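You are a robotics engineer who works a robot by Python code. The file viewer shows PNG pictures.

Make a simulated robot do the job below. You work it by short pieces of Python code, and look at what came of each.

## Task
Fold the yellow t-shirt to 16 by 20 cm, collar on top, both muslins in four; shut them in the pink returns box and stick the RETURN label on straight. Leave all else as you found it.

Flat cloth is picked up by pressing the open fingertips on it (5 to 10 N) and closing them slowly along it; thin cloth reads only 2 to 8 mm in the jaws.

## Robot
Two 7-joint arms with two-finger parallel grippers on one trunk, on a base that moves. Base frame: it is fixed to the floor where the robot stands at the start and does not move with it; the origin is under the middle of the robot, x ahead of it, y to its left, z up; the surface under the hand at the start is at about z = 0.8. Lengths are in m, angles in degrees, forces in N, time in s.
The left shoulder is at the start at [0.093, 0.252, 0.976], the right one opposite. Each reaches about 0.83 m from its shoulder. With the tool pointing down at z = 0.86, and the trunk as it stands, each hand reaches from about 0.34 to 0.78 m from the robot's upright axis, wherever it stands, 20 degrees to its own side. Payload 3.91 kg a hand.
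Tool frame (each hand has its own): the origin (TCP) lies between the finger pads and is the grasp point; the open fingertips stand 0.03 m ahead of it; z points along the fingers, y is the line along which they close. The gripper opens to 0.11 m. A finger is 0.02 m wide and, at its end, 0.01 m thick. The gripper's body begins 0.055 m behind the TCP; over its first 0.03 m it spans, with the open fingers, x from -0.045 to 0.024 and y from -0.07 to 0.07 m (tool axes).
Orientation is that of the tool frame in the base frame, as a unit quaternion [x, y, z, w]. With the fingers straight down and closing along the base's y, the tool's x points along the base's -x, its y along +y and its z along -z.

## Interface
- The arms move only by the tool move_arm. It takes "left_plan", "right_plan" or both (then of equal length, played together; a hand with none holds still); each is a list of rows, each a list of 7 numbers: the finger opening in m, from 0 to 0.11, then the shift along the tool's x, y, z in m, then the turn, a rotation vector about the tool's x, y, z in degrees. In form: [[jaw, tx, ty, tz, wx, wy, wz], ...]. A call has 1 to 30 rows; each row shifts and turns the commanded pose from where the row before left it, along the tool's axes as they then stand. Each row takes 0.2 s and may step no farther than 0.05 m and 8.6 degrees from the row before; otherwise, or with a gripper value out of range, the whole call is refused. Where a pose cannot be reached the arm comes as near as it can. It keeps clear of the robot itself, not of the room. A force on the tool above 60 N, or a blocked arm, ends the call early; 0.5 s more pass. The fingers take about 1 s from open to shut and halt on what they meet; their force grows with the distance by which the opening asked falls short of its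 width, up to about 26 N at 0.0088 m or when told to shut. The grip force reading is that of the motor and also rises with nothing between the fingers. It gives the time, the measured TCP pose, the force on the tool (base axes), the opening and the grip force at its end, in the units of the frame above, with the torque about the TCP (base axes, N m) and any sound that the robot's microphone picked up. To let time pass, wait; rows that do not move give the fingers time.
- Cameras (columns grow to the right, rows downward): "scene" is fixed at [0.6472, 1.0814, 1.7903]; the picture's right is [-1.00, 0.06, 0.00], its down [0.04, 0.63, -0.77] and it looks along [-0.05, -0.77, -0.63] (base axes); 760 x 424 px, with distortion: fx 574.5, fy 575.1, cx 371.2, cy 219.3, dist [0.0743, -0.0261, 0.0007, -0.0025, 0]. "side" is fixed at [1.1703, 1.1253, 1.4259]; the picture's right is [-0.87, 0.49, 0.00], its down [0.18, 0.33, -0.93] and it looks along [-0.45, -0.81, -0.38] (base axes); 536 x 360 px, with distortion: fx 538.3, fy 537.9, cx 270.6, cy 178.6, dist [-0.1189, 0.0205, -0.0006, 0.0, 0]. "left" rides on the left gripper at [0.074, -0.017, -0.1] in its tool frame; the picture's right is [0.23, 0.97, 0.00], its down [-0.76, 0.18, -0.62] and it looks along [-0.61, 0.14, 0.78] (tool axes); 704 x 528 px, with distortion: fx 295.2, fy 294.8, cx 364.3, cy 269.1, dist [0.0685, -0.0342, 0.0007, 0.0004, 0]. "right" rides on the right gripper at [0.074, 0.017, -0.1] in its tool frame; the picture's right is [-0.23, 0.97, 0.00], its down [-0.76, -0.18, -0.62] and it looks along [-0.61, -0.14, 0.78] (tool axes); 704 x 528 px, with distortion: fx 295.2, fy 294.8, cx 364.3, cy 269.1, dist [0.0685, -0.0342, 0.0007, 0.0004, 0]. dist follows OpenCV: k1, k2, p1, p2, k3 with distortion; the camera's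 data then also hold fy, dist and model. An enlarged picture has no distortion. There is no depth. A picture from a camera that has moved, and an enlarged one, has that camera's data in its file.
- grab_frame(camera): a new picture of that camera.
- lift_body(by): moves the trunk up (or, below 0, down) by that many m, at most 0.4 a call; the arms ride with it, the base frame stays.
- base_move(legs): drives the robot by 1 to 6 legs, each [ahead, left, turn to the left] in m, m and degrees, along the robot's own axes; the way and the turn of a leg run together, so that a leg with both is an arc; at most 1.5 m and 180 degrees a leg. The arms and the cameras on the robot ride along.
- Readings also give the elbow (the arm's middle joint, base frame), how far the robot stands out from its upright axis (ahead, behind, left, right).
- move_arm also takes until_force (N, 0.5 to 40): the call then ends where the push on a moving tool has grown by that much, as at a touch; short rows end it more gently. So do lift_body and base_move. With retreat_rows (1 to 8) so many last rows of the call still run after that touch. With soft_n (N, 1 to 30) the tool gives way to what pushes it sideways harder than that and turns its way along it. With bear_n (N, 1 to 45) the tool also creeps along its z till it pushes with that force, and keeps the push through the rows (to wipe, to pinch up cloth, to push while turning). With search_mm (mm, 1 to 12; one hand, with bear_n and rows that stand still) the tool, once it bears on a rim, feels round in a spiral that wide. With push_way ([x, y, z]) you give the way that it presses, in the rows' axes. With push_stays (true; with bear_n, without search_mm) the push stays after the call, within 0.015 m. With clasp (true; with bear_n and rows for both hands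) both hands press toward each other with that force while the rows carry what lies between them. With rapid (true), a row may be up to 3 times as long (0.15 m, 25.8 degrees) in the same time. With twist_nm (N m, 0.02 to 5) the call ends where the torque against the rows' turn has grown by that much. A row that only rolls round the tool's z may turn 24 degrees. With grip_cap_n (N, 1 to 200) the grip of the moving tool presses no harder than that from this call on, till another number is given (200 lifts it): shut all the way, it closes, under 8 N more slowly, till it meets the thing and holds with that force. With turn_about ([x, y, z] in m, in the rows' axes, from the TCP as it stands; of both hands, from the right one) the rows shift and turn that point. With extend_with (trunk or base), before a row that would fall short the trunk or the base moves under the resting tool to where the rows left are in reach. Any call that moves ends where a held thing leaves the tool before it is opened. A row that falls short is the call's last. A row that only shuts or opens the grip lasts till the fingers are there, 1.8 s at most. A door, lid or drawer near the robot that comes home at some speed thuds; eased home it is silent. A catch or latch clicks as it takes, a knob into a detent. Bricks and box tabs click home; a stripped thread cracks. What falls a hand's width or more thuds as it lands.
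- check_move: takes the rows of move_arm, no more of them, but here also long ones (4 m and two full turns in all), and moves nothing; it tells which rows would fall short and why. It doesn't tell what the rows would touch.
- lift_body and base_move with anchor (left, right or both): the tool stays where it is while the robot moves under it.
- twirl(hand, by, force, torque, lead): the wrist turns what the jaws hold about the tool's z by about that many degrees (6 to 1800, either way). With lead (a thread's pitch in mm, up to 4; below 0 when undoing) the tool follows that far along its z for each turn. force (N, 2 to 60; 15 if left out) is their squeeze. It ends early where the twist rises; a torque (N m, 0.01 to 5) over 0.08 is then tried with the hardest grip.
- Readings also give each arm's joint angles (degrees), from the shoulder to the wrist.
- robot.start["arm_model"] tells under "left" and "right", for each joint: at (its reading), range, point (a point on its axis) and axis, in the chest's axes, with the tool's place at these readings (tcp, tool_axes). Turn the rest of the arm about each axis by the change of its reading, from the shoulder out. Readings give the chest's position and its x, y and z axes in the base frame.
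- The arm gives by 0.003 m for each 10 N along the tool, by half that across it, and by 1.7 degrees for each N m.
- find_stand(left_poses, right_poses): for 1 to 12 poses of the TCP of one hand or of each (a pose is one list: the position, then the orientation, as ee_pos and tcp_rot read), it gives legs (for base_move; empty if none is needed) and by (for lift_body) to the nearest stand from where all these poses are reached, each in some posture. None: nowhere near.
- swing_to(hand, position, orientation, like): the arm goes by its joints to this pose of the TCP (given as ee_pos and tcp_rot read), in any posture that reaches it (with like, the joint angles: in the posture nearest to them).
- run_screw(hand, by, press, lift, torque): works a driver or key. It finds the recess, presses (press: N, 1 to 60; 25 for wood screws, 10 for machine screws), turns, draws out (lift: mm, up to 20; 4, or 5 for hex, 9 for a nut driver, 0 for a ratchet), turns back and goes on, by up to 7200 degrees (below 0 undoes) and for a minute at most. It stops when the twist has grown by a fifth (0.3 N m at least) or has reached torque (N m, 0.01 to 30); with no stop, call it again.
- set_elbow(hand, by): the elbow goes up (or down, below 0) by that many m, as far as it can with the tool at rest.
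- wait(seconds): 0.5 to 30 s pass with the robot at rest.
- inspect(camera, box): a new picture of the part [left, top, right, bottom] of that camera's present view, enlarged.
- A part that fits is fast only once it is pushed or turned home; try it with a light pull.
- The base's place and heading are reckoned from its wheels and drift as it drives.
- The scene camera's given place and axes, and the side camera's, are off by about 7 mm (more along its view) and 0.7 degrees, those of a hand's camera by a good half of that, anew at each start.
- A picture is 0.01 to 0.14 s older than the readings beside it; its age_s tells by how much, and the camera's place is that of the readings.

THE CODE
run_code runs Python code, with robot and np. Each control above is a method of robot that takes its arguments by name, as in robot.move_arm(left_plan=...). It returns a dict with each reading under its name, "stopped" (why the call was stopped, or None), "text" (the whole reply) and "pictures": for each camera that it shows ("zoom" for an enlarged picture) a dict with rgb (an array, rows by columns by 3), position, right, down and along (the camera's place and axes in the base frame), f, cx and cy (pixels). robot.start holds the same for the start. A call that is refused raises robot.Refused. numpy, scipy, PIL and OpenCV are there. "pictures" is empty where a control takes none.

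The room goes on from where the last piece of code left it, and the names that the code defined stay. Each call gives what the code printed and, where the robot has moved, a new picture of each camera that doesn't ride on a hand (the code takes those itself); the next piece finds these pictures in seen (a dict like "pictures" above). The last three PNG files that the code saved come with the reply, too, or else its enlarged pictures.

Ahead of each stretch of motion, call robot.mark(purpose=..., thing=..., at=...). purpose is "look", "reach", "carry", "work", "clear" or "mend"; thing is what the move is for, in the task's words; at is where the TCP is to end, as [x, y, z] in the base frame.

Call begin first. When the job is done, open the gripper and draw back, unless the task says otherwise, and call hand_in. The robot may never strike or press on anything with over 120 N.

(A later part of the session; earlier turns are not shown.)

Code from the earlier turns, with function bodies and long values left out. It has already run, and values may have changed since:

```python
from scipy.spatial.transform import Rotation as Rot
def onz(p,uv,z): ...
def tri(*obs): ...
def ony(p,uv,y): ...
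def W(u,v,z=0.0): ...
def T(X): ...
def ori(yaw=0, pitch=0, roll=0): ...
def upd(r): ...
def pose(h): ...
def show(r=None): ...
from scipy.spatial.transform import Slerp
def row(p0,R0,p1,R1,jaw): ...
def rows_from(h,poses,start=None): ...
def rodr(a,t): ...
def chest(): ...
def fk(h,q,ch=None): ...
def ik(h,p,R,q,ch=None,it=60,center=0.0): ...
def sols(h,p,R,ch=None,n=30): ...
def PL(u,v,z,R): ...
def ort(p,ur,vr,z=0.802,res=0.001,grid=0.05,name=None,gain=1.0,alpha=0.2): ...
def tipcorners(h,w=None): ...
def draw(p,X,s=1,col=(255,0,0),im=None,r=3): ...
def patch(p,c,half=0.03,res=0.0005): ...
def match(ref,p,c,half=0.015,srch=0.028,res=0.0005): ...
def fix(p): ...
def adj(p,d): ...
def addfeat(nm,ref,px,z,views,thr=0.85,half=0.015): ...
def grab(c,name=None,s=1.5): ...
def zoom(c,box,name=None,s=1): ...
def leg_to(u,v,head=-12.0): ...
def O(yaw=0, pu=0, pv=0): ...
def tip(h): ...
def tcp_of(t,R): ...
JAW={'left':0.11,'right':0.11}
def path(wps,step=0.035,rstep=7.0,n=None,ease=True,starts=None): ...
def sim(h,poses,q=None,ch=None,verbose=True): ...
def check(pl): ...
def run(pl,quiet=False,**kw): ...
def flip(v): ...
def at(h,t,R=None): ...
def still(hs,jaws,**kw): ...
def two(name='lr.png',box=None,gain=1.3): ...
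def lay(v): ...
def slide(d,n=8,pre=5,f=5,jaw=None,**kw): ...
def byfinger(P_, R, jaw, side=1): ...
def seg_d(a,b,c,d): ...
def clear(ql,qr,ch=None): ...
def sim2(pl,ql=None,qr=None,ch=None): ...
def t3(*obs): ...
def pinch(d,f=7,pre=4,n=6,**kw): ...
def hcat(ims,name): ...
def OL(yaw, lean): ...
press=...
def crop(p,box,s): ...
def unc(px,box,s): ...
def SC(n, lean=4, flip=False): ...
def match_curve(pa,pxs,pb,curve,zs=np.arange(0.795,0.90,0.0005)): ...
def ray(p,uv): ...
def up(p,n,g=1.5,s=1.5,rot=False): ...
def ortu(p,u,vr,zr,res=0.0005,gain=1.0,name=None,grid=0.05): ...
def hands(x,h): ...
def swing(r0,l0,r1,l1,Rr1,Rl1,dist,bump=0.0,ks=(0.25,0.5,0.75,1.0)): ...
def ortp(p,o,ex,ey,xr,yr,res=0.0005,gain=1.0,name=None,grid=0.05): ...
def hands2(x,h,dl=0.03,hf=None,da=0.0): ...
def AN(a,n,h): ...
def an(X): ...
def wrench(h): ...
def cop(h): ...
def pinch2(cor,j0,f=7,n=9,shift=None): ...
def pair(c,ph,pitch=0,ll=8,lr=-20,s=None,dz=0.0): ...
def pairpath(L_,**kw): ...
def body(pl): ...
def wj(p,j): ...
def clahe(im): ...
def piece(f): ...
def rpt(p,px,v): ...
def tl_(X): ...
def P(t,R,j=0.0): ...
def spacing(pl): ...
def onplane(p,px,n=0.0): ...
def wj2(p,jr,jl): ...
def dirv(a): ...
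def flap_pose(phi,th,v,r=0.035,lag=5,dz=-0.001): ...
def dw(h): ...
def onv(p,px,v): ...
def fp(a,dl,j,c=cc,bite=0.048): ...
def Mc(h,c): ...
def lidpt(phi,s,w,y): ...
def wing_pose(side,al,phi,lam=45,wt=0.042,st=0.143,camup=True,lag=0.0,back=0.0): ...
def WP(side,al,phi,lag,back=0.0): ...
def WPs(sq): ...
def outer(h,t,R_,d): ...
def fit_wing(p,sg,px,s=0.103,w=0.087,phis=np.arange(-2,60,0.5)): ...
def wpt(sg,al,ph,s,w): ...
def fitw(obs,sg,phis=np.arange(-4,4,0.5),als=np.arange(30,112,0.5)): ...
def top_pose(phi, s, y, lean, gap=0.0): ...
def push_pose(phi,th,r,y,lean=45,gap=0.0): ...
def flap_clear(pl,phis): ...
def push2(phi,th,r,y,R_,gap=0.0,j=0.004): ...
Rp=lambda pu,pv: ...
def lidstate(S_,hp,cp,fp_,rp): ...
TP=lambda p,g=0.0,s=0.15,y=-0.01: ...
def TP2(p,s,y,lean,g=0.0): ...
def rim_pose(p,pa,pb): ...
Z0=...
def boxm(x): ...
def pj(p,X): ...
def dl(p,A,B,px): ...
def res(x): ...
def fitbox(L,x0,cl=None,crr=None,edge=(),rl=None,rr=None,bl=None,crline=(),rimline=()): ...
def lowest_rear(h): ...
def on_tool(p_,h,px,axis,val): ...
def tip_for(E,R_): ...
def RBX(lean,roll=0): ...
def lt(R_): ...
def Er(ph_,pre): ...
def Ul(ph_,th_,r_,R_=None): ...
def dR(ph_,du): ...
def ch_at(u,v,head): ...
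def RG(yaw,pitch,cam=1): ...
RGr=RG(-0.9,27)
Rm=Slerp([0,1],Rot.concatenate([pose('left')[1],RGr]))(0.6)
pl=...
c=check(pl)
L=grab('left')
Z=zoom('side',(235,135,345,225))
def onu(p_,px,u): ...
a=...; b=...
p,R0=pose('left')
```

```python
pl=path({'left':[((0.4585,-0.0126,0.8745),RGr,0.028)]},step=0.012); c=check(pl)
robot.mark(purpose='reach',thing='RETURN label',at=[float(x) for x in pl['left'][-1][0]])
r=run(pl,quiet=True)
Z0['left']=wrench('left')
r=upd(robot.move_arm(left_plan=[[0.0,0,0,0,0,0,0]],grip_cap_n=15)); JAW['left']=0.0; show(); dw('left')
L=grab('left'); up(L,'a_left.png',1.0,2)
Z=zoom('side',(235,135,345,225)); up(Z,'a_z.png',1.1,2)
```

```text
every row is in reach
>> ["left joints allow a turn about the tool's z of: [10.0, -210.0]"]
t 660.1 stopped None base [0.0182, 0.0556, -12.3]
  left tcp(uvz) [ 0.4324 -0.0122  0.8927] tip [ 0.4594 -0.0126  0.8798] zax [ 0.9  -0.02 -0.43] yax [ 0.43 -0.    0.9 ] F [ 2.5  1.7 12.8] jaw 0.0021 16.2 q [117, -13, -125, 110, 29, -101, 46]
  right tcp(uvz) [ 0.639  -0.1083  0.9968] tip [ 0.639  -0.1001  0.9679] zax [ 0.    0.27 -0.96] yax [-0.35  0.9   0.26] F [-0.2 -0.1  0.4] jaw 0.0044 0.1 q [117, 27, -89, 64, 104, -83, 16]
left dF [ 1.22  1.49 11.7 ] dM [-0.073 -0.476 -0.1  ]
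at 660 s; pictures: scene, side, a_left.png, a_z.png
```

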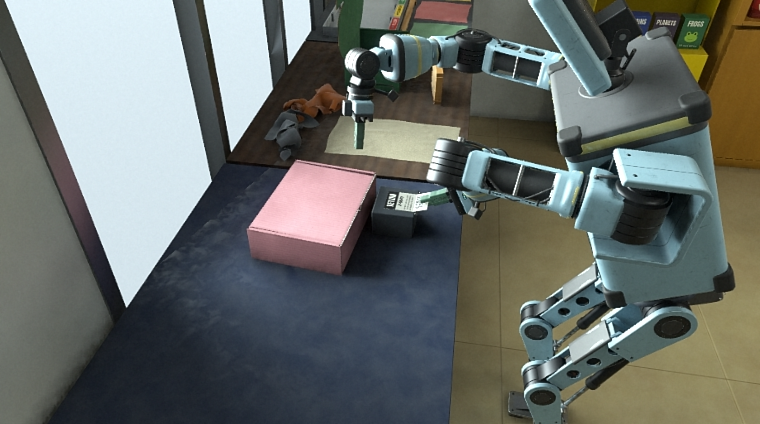

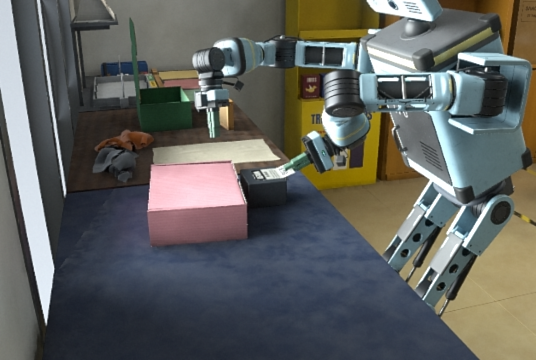

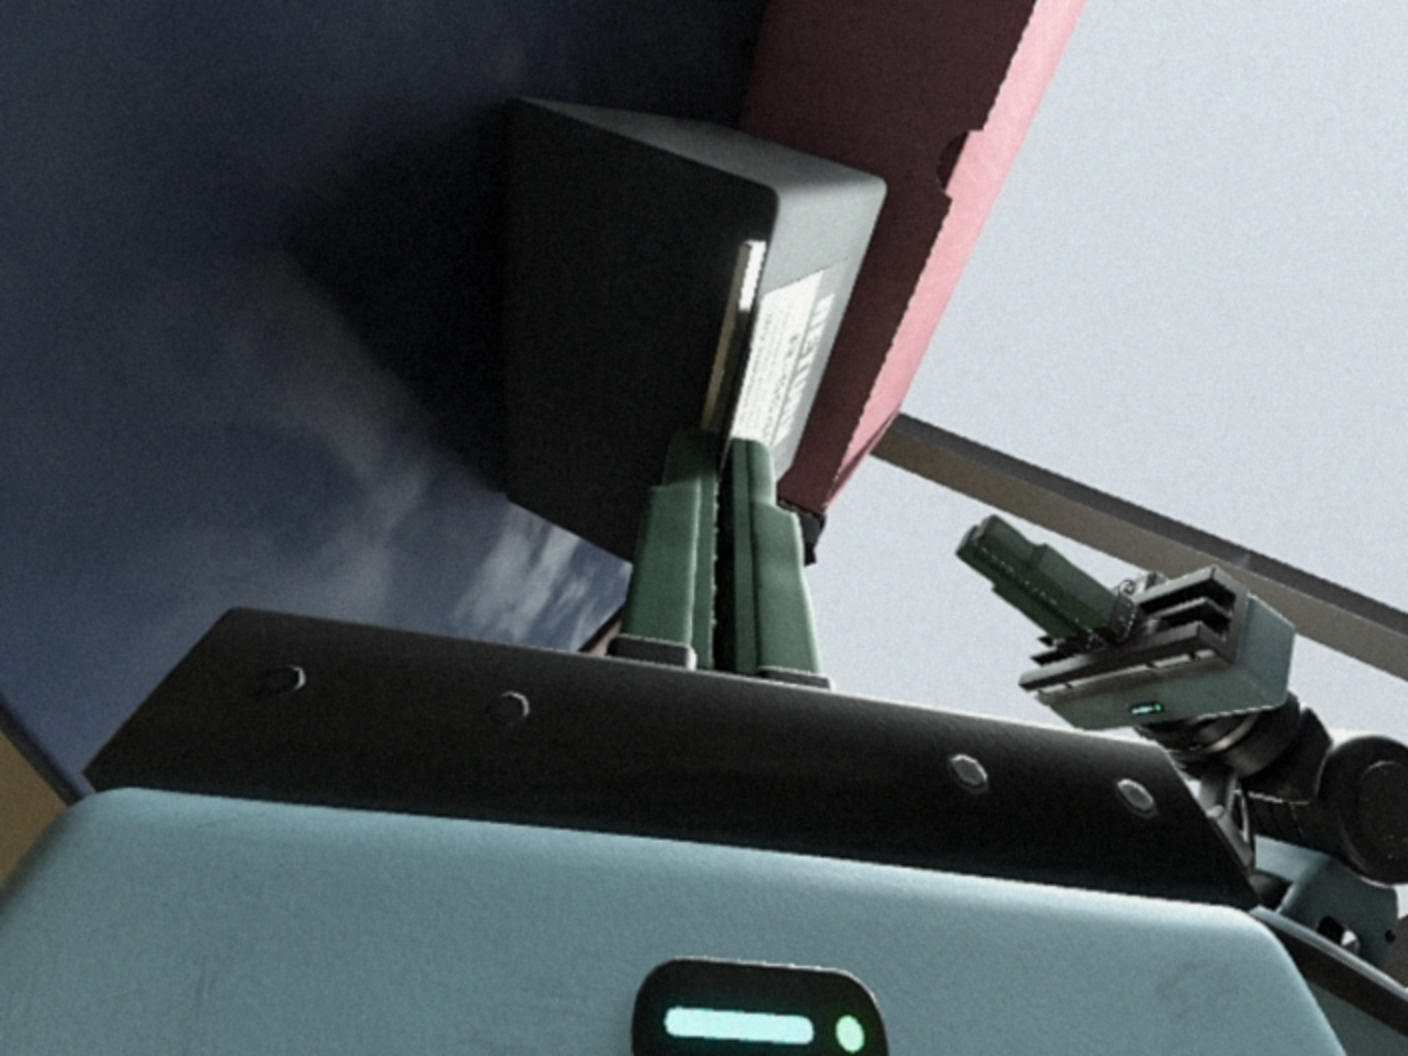

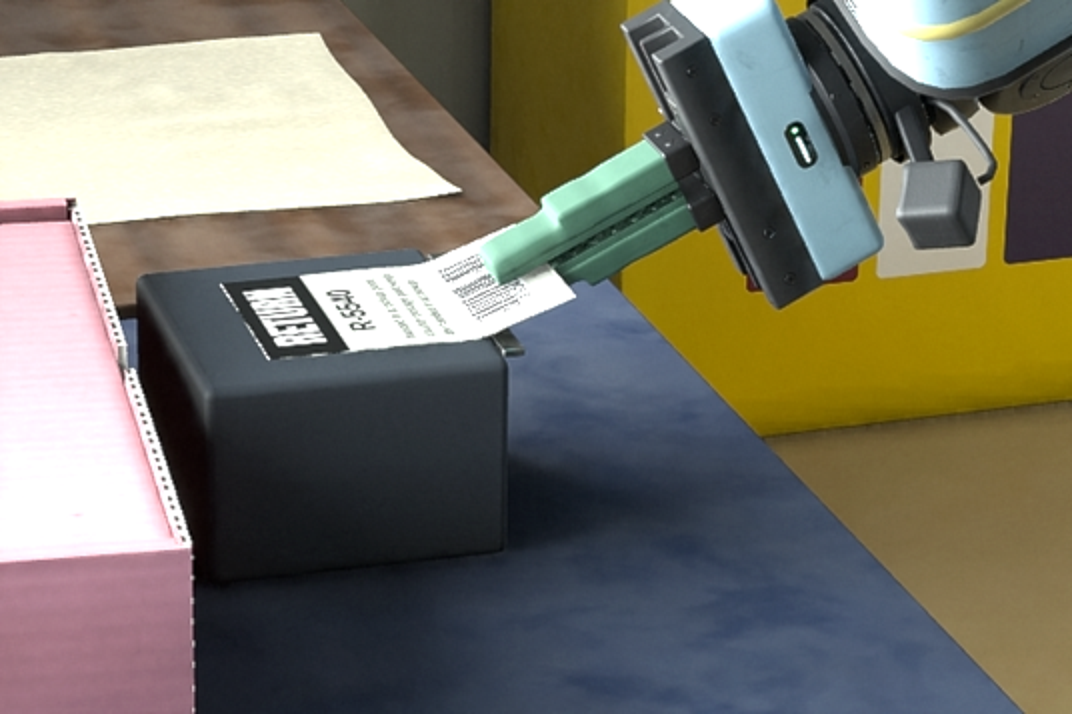

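```python
tl=tip('left')
robot.mark(purpose='work',thing='RETURN label',at=[float(x) for x in pose('left')[0]+np.array([0,0,0.03])])
r=run(path({'left':[(tl+np.array([0.0005,0,0.0075]),None,None)]},n=2),quiet=True); dw('left')
tl=tip('left'); print(tl.round(4))
r=run(path({'left':[(tl+np.array([0.001,0,0.010]),None,None),(tl+np.array([0.005,0,0.022]),None,None)]},step=0.005),until_force=4); dw('left')
L=grab('left'); up(L,'a_left.png',1.0,2)
Z=zoom('side',(235,135,345,225)); up(Z,'a_z.png',1.1,2)
```

```text
>> ["left joints allow a turn about the tool's z of: [10.0, -210.0]"]
left dF [ 4.53 -0.16  0.5 ] dM [-0.029 -0.006 -0.03 ]
[ 0.4607 -0.0125  0.8825]
>> ["left joints allow a turn about the tool's z of: [20.0, -210.0]"]
t 662.4 stopped None base [0.0181, 0.0556, -12.3]
  left tcp(uvz) [ 0.4375 -0.0118  0.918 ] tip [ 0.4643 -0.0122  0.9044] zax [ 0.89 -0.01 -0.45] yax [ 0.45 -0.01  0.89] F [1.3 0.2 1.1] jaw 0.0003 11.5 q [120, -11, -121, 112, 33, -100, 44]
  right tcp(uvz) [ 0.6396 -0.1086  0.9972] tip [ 0.6396 -0.1004  0.9683] zax [ 0.    0.27 -0.96] yax [-0.35  0.9   0.26] F [ 0.2 -0.2  0.7] jaw 0.0044 0.0 q [117, 27, -89, 64, 104, -83, 16]
left dF [0. 0. 0.] dM [-0.002  0.01  -0.01 ]
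at 662 s; pictures: scene, side, a_left.png, a_z.png
```

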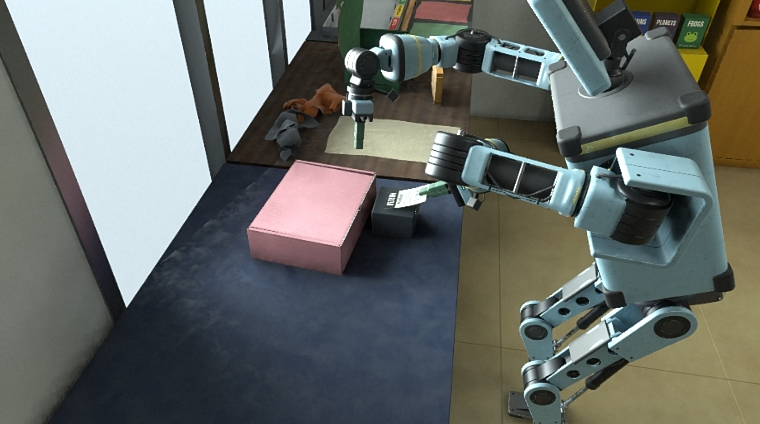

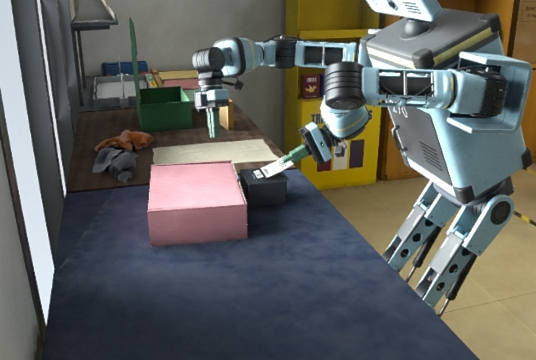

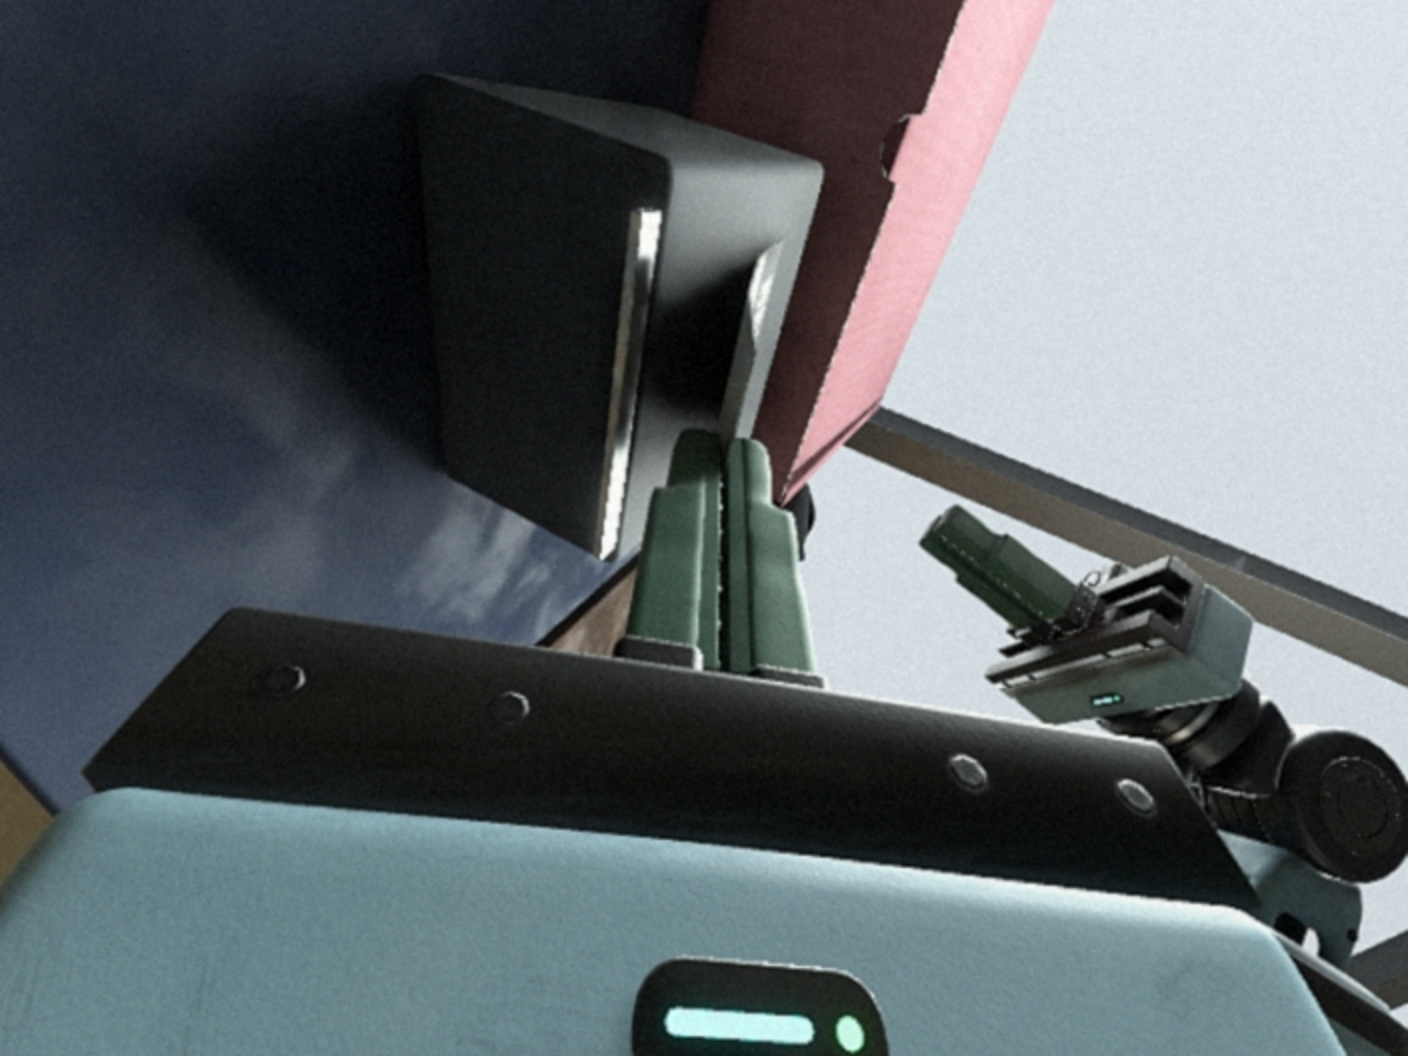

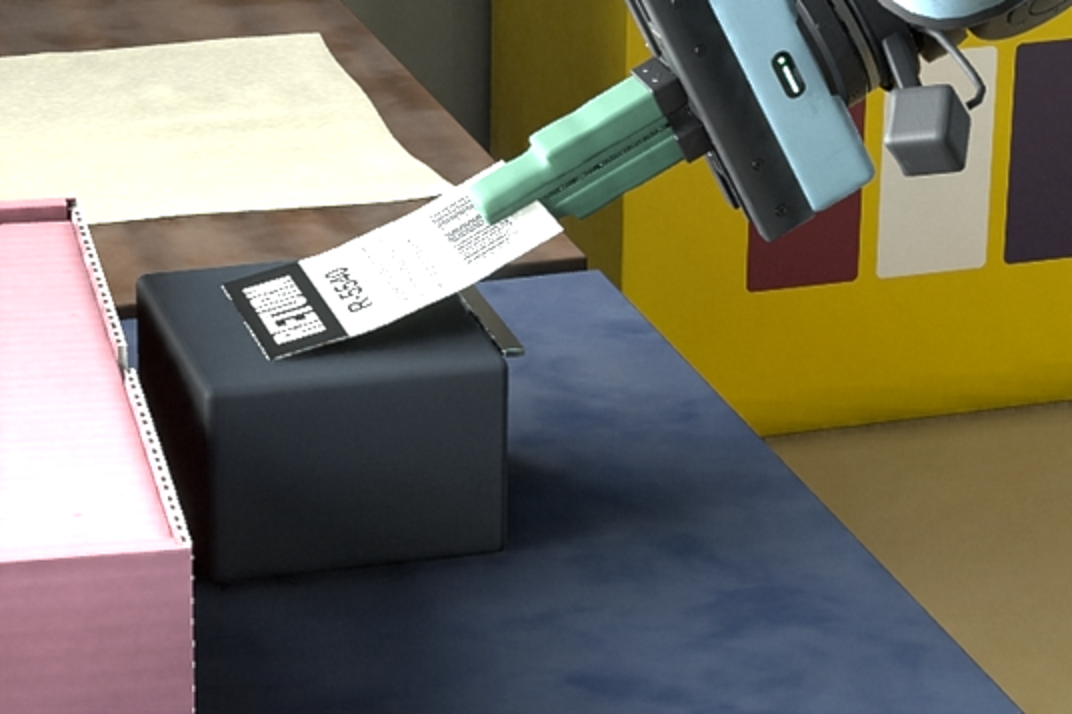

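```python
RPl=RG(-5.6,27)
pl=path({'left':[((0.470,-0.008,0.945),None,None),((0.495,0.015,0.975),None,None),((0.535,0.047,0.985),RPl,None)]},step=0.022); sim('left',pl['left']); c=check(pl)
robot.mark(purpose='carry',thing='RETURN label',at=[float(x) for x in tcp_of(np.array([0.69,0.048,0.985]),RPl)])
if 'every row' in c['text']:
    r=run(pl,quiet=True)
    if not r['stopped']:
        r=upd(robot.base_move(legs=[leg_to(0.158,0.06,-12.3)])); show()
L=grab('left'); up(L,'a_left.png',1.0,2)
Rr=grab('right'); up(Rr,'a_right.png',1.0,2)
Z=zoom('side',(130,110,290,230)); up(Z,'a_z.png',0.9,2)
```

```text
left maxerr 0.0000 at 5 min margin 12 at 1 qmin [ 118.   -9. -118.  113.   25. -103.   19.] qmax [ 123.   13. -107.  120.   32.  -92.   40.] elbow zmin 1.16
every row is in reach
>> ["left joints allow a turn about the tool's z of: [90.0, -230.0]"]
t 666.4 stopped None base [0.167, 0.024, -12.0]
  left tcp(uvz) [0.6619 0.051  0.9985] tip [0.6885 0.0485 0.9849] zax [ 0.89 -0.08 -0.45] yax [ 0.45 -0.04  0.89] F [ 1.4 -0.   1.6] jaw 0.0003 12.1 q [132, 8, -118, 120, 32, -86, 32]
  right tcp(uvz) [ 0.7936 -0.1064  0.9976] tip [ 0.7936 -0.0983  0.9687] zax [ 0.    0.27 -0.96] yax [-0.35  0.9   0.26] F [-0.1 -0.2  0.3] jaw 0.0044 0.0 q [117, 27, -89, 64, 104, -83, 16]
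at 666 s; pictures: scene, side, a_left.png, a_right.png, a_z.png
```

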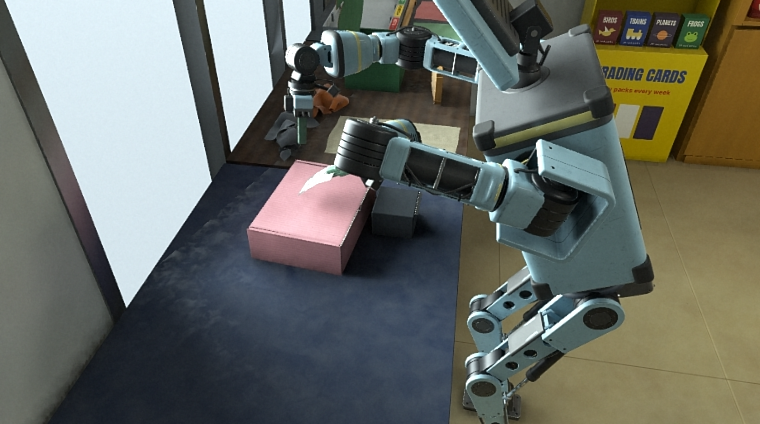

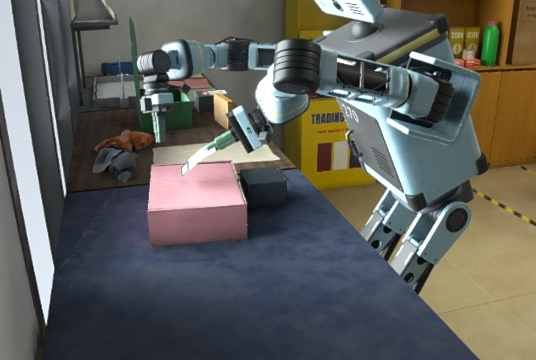

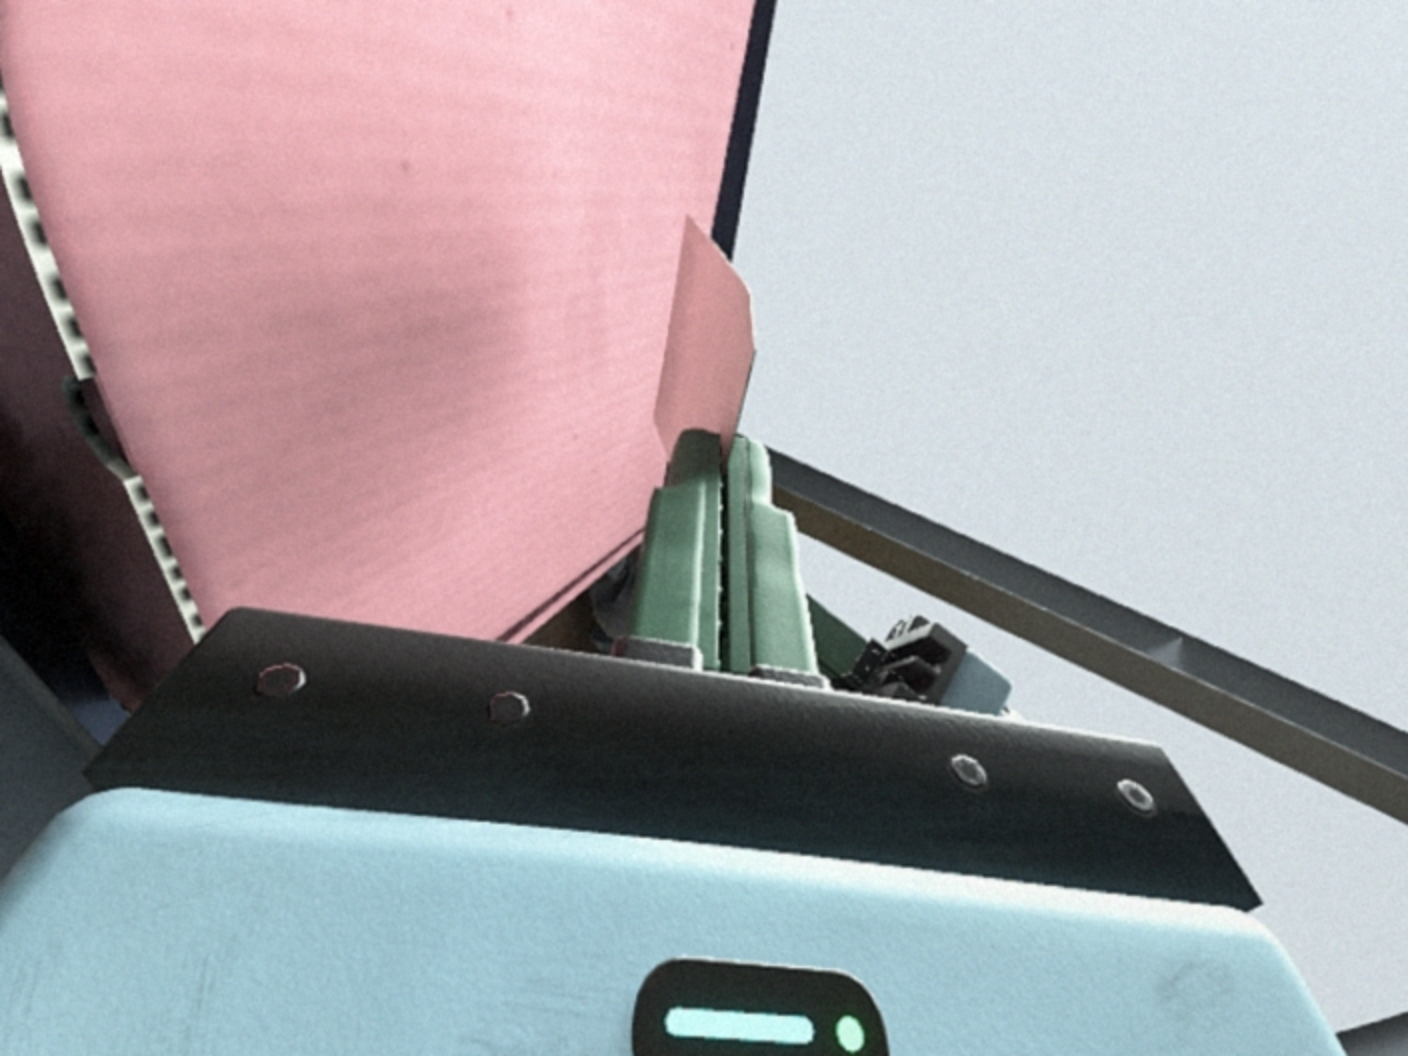

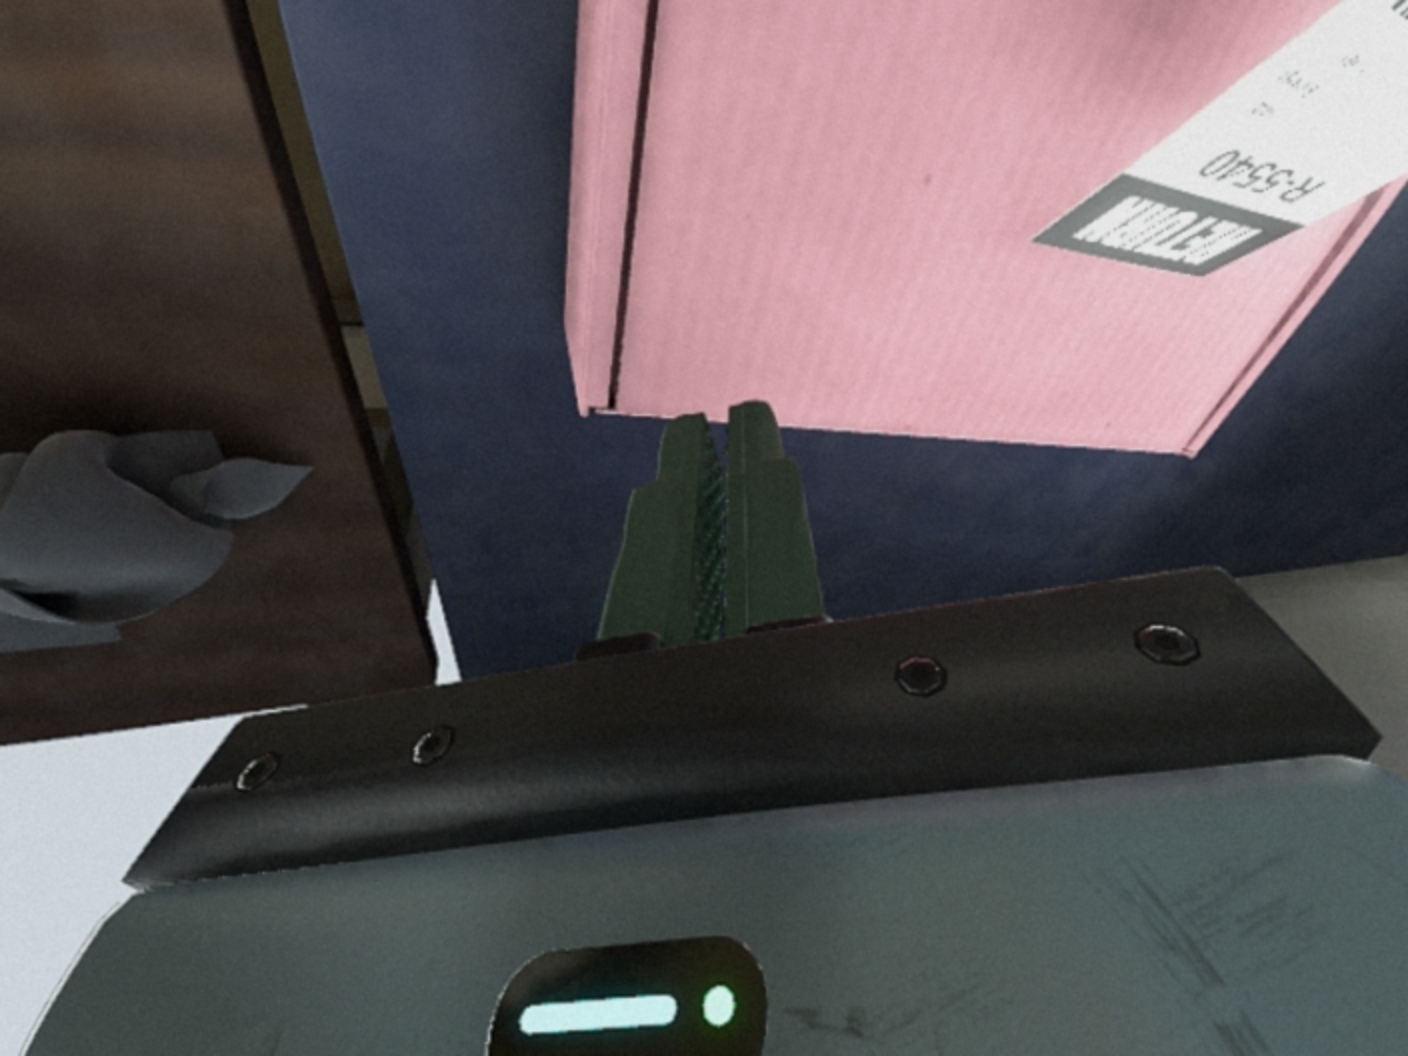

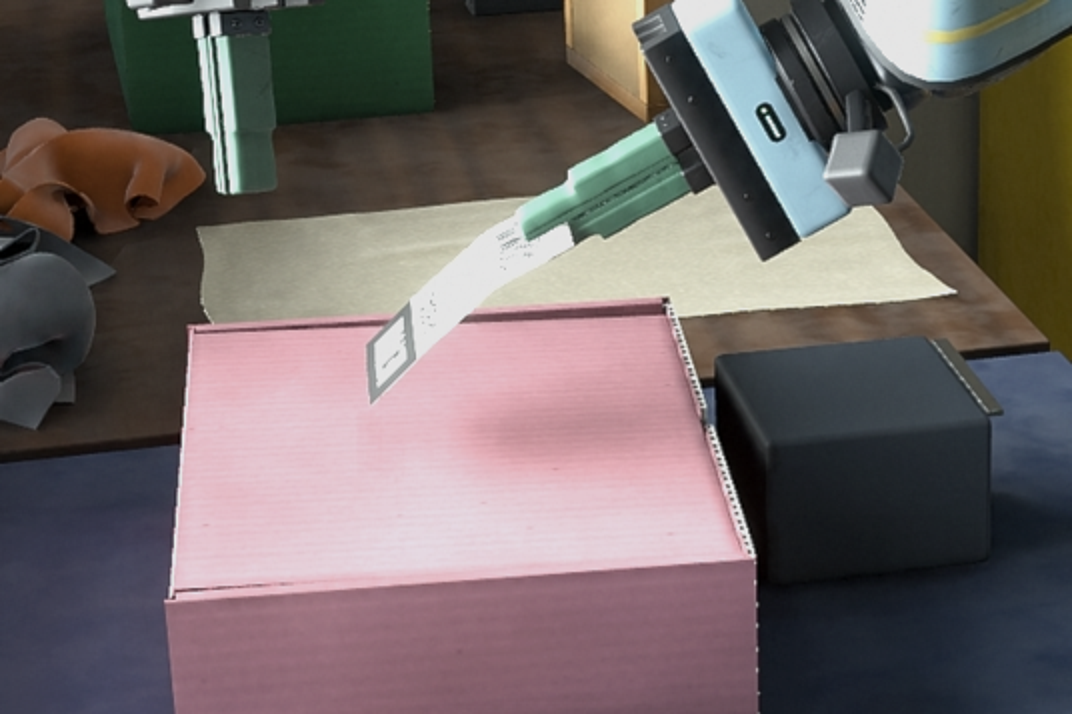

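```python
def o2(p_,px,z): return T(onz(p_,np.array(px)/2,z))
def yawv(a,b): return np.degrees(np.arctan2(b[0]-a[0],a[1]-b[1]))   # a = left end, b = right end
rl,rr=o2(Rr,(1194,458),0.893),o2(Rr,(583,415),0.893); print('R: rear edge',rl.round(4),rr.round(4),'len %.4f yaw %.1f'%(np.linalg.norm(rl-rr),yawv(rl,rr)))
for z in(0.915,0.92,0.925):
    a,b=o2(Rr,(1207,276),z),o2(Rr,(1031,241),z); print('R: label end',z,a.round(4),b.round(4),'w %.4f yaw %.1f'%(np.linalg.norm(a-b),yawv(a,b)))
for z in(0.94,0.945):
    a,b=o2(Rr,(1304,226),z),o2(Rr,(1123,173),z); print('R: header',z,a.round(4),b.round(4),'w %.4f yaw %.1f'%(np.linalg.norm(a-b),yawv(a,b)))
A_=t3((Rr,np.array((1207,276))/2),(L,np.array((688,214))/2)); B_=t3((Rr,np.array((1031,241))/2),(L,np.array((654,415))/2)); print('both: yaw %.1f'%yawv(A_,B_),np.linalg.norm(A_-B_))
a,b=o2(L,(0,150),0.894),o2(L,(198,635),0.894); print('L: front rim',a.round(4),b.round(4),'yaw %.1f'%yawv(a,b)); print('notch',o2(L,(88,378),0.894).round(4),o2(L,(131,480),0.894).round(4))
a,b=o2(L,(757,0),0.894),o2(L,(712,235),0.894); print('L: rear edge',a.round(4),b.round(4),'yaw %.1f'%yawv(a,b))
for z in(0.915,0.92,0.925):
    a,b=o2(L,(688,214),z),o2(L,(654,415),z); print('L: label end',z,a.round(4),b.round(4),'w %.4f yaw %.1f'%(np.linalg.norm(a-b),yawv(a,b)))
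for px in((573,246),(495,287),(432,343),(372,404)): print(rpt(Z,np.array(px)/2,0.085).round(4))
```

```text
R: rear edge [0.8606 0.196  0.893 ] [ 0.8254 -0.126   0.893 ] len 0.3239 yaw -6.2
R: label end 0.915 [0.764  0.0976 0.915 ] [0.756  0.0149 0.915 ] w 0.0830 yaw -5.5
R: label end 0.92 [0.7628 0.0907 0.92  ] [0.755  0.0104 0.92  ] w 0.0807 yaw -5.5
R: label end 0.925 [0.7615 0.0839 0.925 ] [0.754 0.006 0.925] w 0.0783 yaw -5.5
R: header 0.94 [0.7418 0.091  0.94  ] [0.7336 0.0126 0.94  ] w 0.0788 yaw -5.9
R: header 0.945 [0.7411 0.0832 0.945 ] [0.7332 0.0074 0.945 ] w 0.0762 yaw -5.9
[0.7608 0.0802 0.9275] [0.0001, 0.0001]
[0.7546 0.0065 0.9255] [0.001, 0.001]
both: yaw -4.8 0.07399053993585934
L: front rim [0.6158 0.1012 0.894 ] [ 0.6059 -0.0021  0.894 ] yaw -5.5
notch [0.6128 0.0648 0.894 ] [0.6106 0.0431 0.894 ]
L: rear edge [0.8554 0.1312 0.894 ] [0.8472 0.049  0.894 ] yaw -5.7
L: label end 0.915 [0.7834 0.0733 0.915 ] [ 0.7745 -0.0068  0.915 ] w 0.0806 yaw -6.3
L: label end 0.92 [0.7743 0.0761 0.92  ] [ 7.658e-01 -6.000e-04  9.200e-01] w 0.0771 yaw -6.3
L: label end 0.925 [0.7652 0.0788 0.925 ] [0.7571 0.0057 0.925 ] w 0.0736 yaw -6.3
[0.6689 0.085  0.9903]
[0.7031 0.085  0.9753]
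[0.7312 0.085  0.953 ]
[0.7582 0.085  0.9283]
at 666 s; pictures: none, as the robot has not moved
```

```python
BA=-5.6; RB=Rot.from_euler('z',BA,degrees=True); BC=np.array([0.7285,0.0425,0.0])
def bx(du,dv,z): return BC+RB.apply([du,dv,0])+np.array([0,0,z])
print(RB.inv().apply(tip('left')-BC).round(4))
RPr=RBX(-6,0); Rr0=pose('right')[1]; Rrm=Slerp([0,1],Rot.concatenate([Rr0,RPr]))
wl=[(bx(-0.016,0,0.962),None,None),(bx(-0.016,0,0.946),None,None),(bx(-0.027,0,0.928),None,None),(bx(-0.033,0,0.915),None,None),(bx(-0.034,0,0.911),None,None)]
wr=[((0.794,-0.095,0.968),Rrm(0.05),0.01),((0.793,-0.08,0.965),Rrm(0.2),0.02),((0.788,-0.04,0.955),Rrm(0.5),0.03),(bx(0.045,-0.015,0.935),Rrm(0.9),0.036),(bx(0.037,0,0.915),RPr,0.036)]
pl=path({'left':wl,'right':wr},step=0.014); print(len(pl['left'])); sim2(pl); c=check(pl)
robot.mark(purpose='carry',thing='RETURN label',at=[float(x) for x in pl['left'][-1][0]])
if 'every row' in c['text']: r=run(pl)
L=grab('left'); up(L,'a_left.png',1.0,2)
Rr=grab('right'); up(Rr,'a_right.png',1.0,2)
Z=zoom('side',(130,110,290,230)); up(Z,'a_z.png',0.9,2)
```

```text
[-0.0404  0.0021  0.9849]
15
left maxerr 0.0000 at 9 min margin 22 at 12 qmin [  86.   10. -114.  113.   -1.  -93.   -4.] qmax [126.  16. -88. 118.  29. -88.  26.] elbow zmin 1.00
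right maxerr 0.0000 at 14 min margin 22 at 12 qmin [113.  -0. -89.  45.  93. -93.  16.] qmax [116.  27. -84.  64. 102. -84.  51.] elbow zmin 1.14
clear min 0.043 at 14 of 15
every row is in reach
>> ["left joints allow a turn about the tool's z of: [60.0, -230.0]", "right joints allow a turn about the tool's z of: [120.0, -220.0]"]
t 669.9 stopped None base [0.1672, 0.024, -12.0]
  left tcp(uvz) [0.6688 0.048  0.9245] tip [0.6954 0.0455 0.9109] zax [ 0.89 -0.08 -0.45] yax [ 0.45 -0.05  0.89] F [1.1 0.2 1.3] jaw 0.0003 11.3 q [123, 4, -125, 114, 23, -85, 36]
  right tcp(uvz) [0.769  0.0385 0.9451] tip [0.7659 0.0388 0.9153] zax [-0.1   0.01 -0.99] yax [ 0.1   0.99 -0.  ] F [-0.  -0.3  0.5] jaw 0.0346 0.0 q [115, 0, -96, 46, 100, -90, 51]
at 670 s; pictures: scene, side, a_left.png, a_right.png, a_z.png
```

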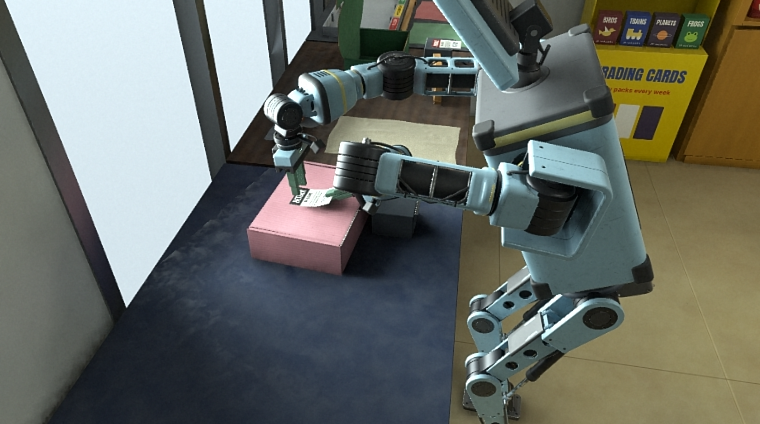

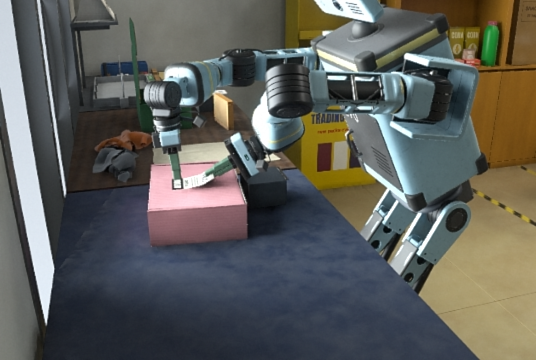

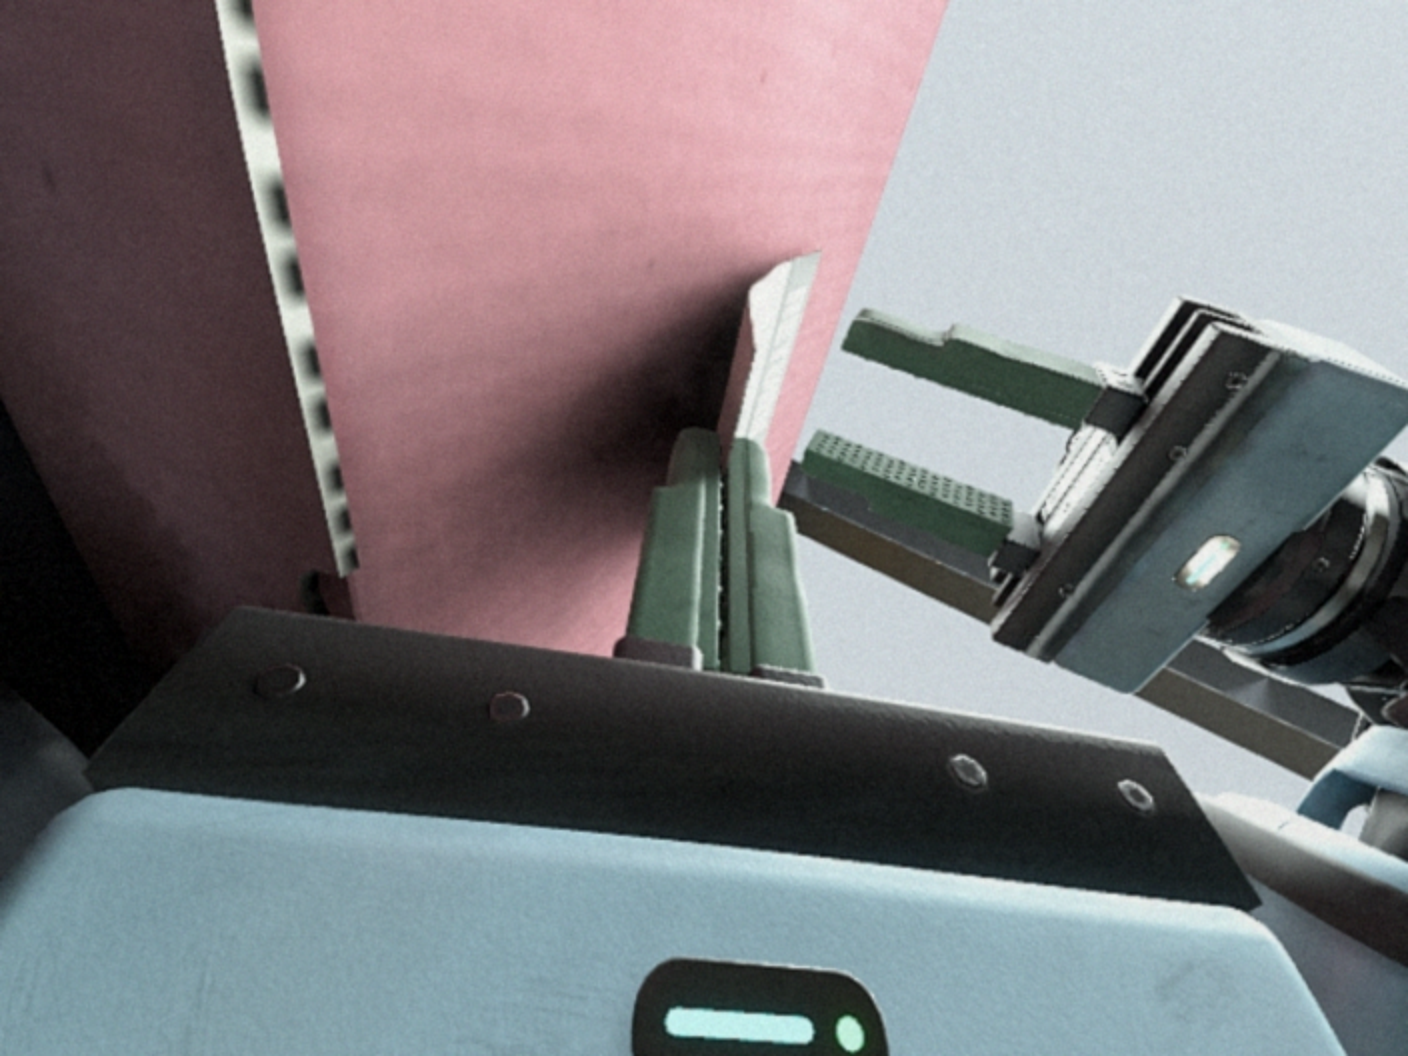

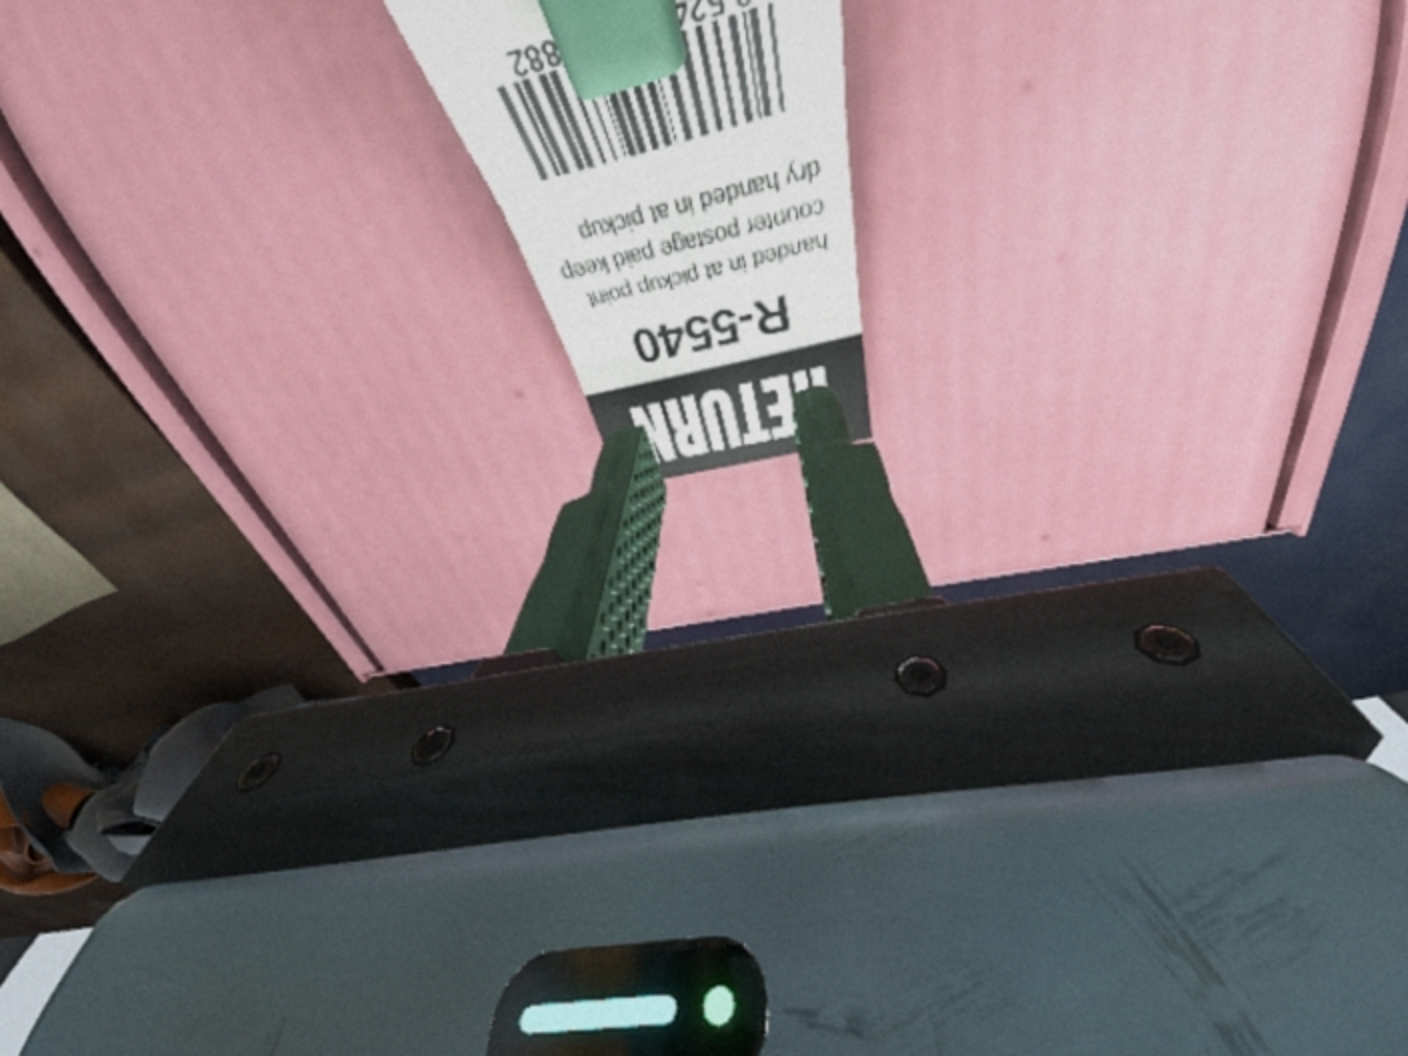

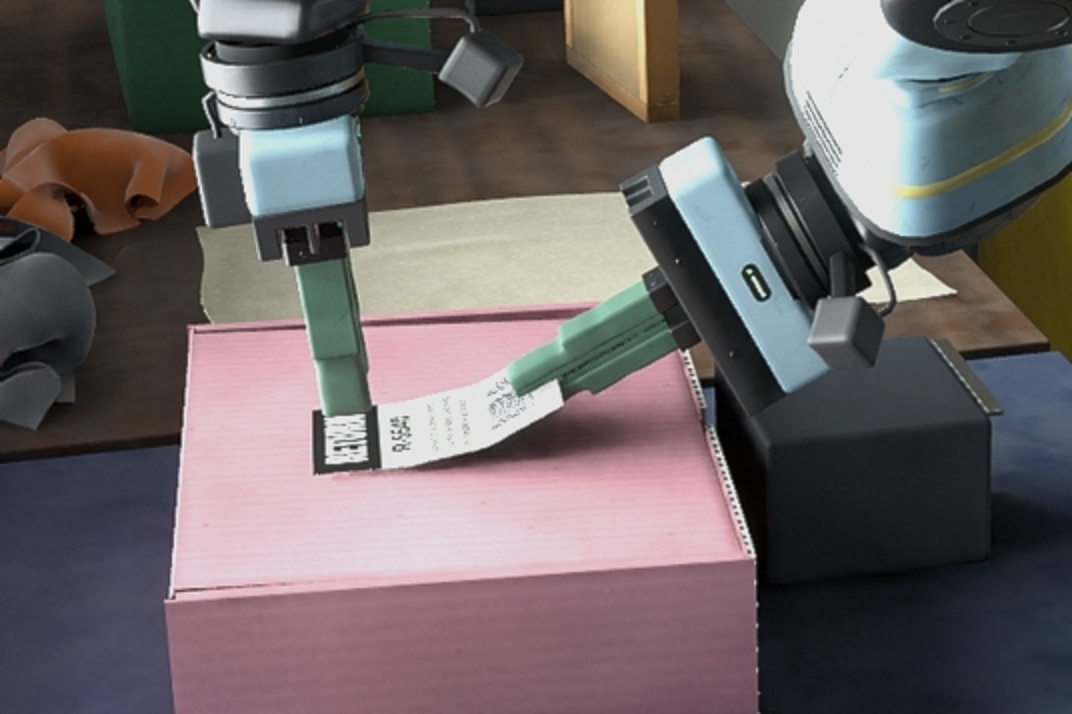

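```python
rl,rr=o2(Rr,(1306,535),0.893),o2(Rr,(363,682),0.893); yb=yawv(rl,rr); print('rear edge',rl.round(4),rr.round(4),'yaw %.2f'%yb)
a,b=o2(Rr,(862,335),0.893),o2(Rr,(586,396),0.893); yl=yawv(a,b); print('header',a.round(4),b.round(4),'w %.4f yaw %.2f'%(np.linalg.norm(a-b),yl)); print('far-left corner',o2(Rr,(873,440),0.892).round(4))
if abs(yl-yb)<1.5:
    tr=tip('right'); Z0['right']=wrench('right'); Z0['left']=wrench('left')
    tgt=tr.copy(); tgt[2]=0.886; tgt[0]-=0.001
    robot.mark(purpose='work',thing='RETURN label',at=[float(x) for x in tcp_of(tgt+np.array([0,0,0.005]),RPr)])
    r=run(path({'right':[(tgt,RPr,None)]},step=0.005),until_force=3,quiet=True); print(tip('right').round(4)); dw('right')
    r=press('right',8,5,push_stays=True); dw('right'); dw('left')
Rr=grab('right'); up(Rr,'a_right.png',1.0,2)
Z=zoom('side',(130,130,270,235)); up(Z,'a_z.png',0.9,2)
```

```text
rear edge [0.8586 0.1899 0.893 ] [ 0.8248 -0.1251  0.893 ] yaw -6.12
header [0.7582 0.0782 0.893 ] [0.7502 0.0034 0.893 ] w 0.0752 yaw -6.09
far-left corner [0.7881 0.0754 0.892 ]
>> ["right joints allow a turn about the tool's z of: [120.0, -220.0]", "stopped in row 7 (right hand): the force on the tool changed by as much as was asked; the commanded pose now lies on the row's line, as far along as the tool got"]
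[0.7654 0.0392 0.8947]
right dF [-0.06 -0.22 -0.1 ] dM [ 0.02   0.004 -0.01 ]
t 673.0 stopped None base [0.1672, 0.024, -12.0]
  left tcp(uvz) [0.6694 0.0483 0.9242] tip [0.696  0.0458 0.9106] zax [ 0.89 -0.08 -0.45] yax [ 0.45 -0.04  0.89] F [4.  0.1 0.8] jaw 0.0003 11.6 q [123, 4, -125, 114, 23, -85, 36]
  right tcp(uvz) [0.7686 0.0388 0.9236] tip [0.7657 0.0391 0.8937] zax [-0.1   0.01 -1.  ] yax [0.1 1.  0. ] F [ 0.3 -0.6  8. ] jaw 0.0346 0.1 q [113, 0, -96, 46, 98, -88, 51]
right dF [ 0.38 -0.33  7.5 ] dM [-0.034 -0.079  0.02 ]
left dF [ 2.88 -0.1  -0.5 ] dM [-0.024  0.015  0.01 ]
at 673 s; pictures: scene, side, a_right.png, a_z.png
```

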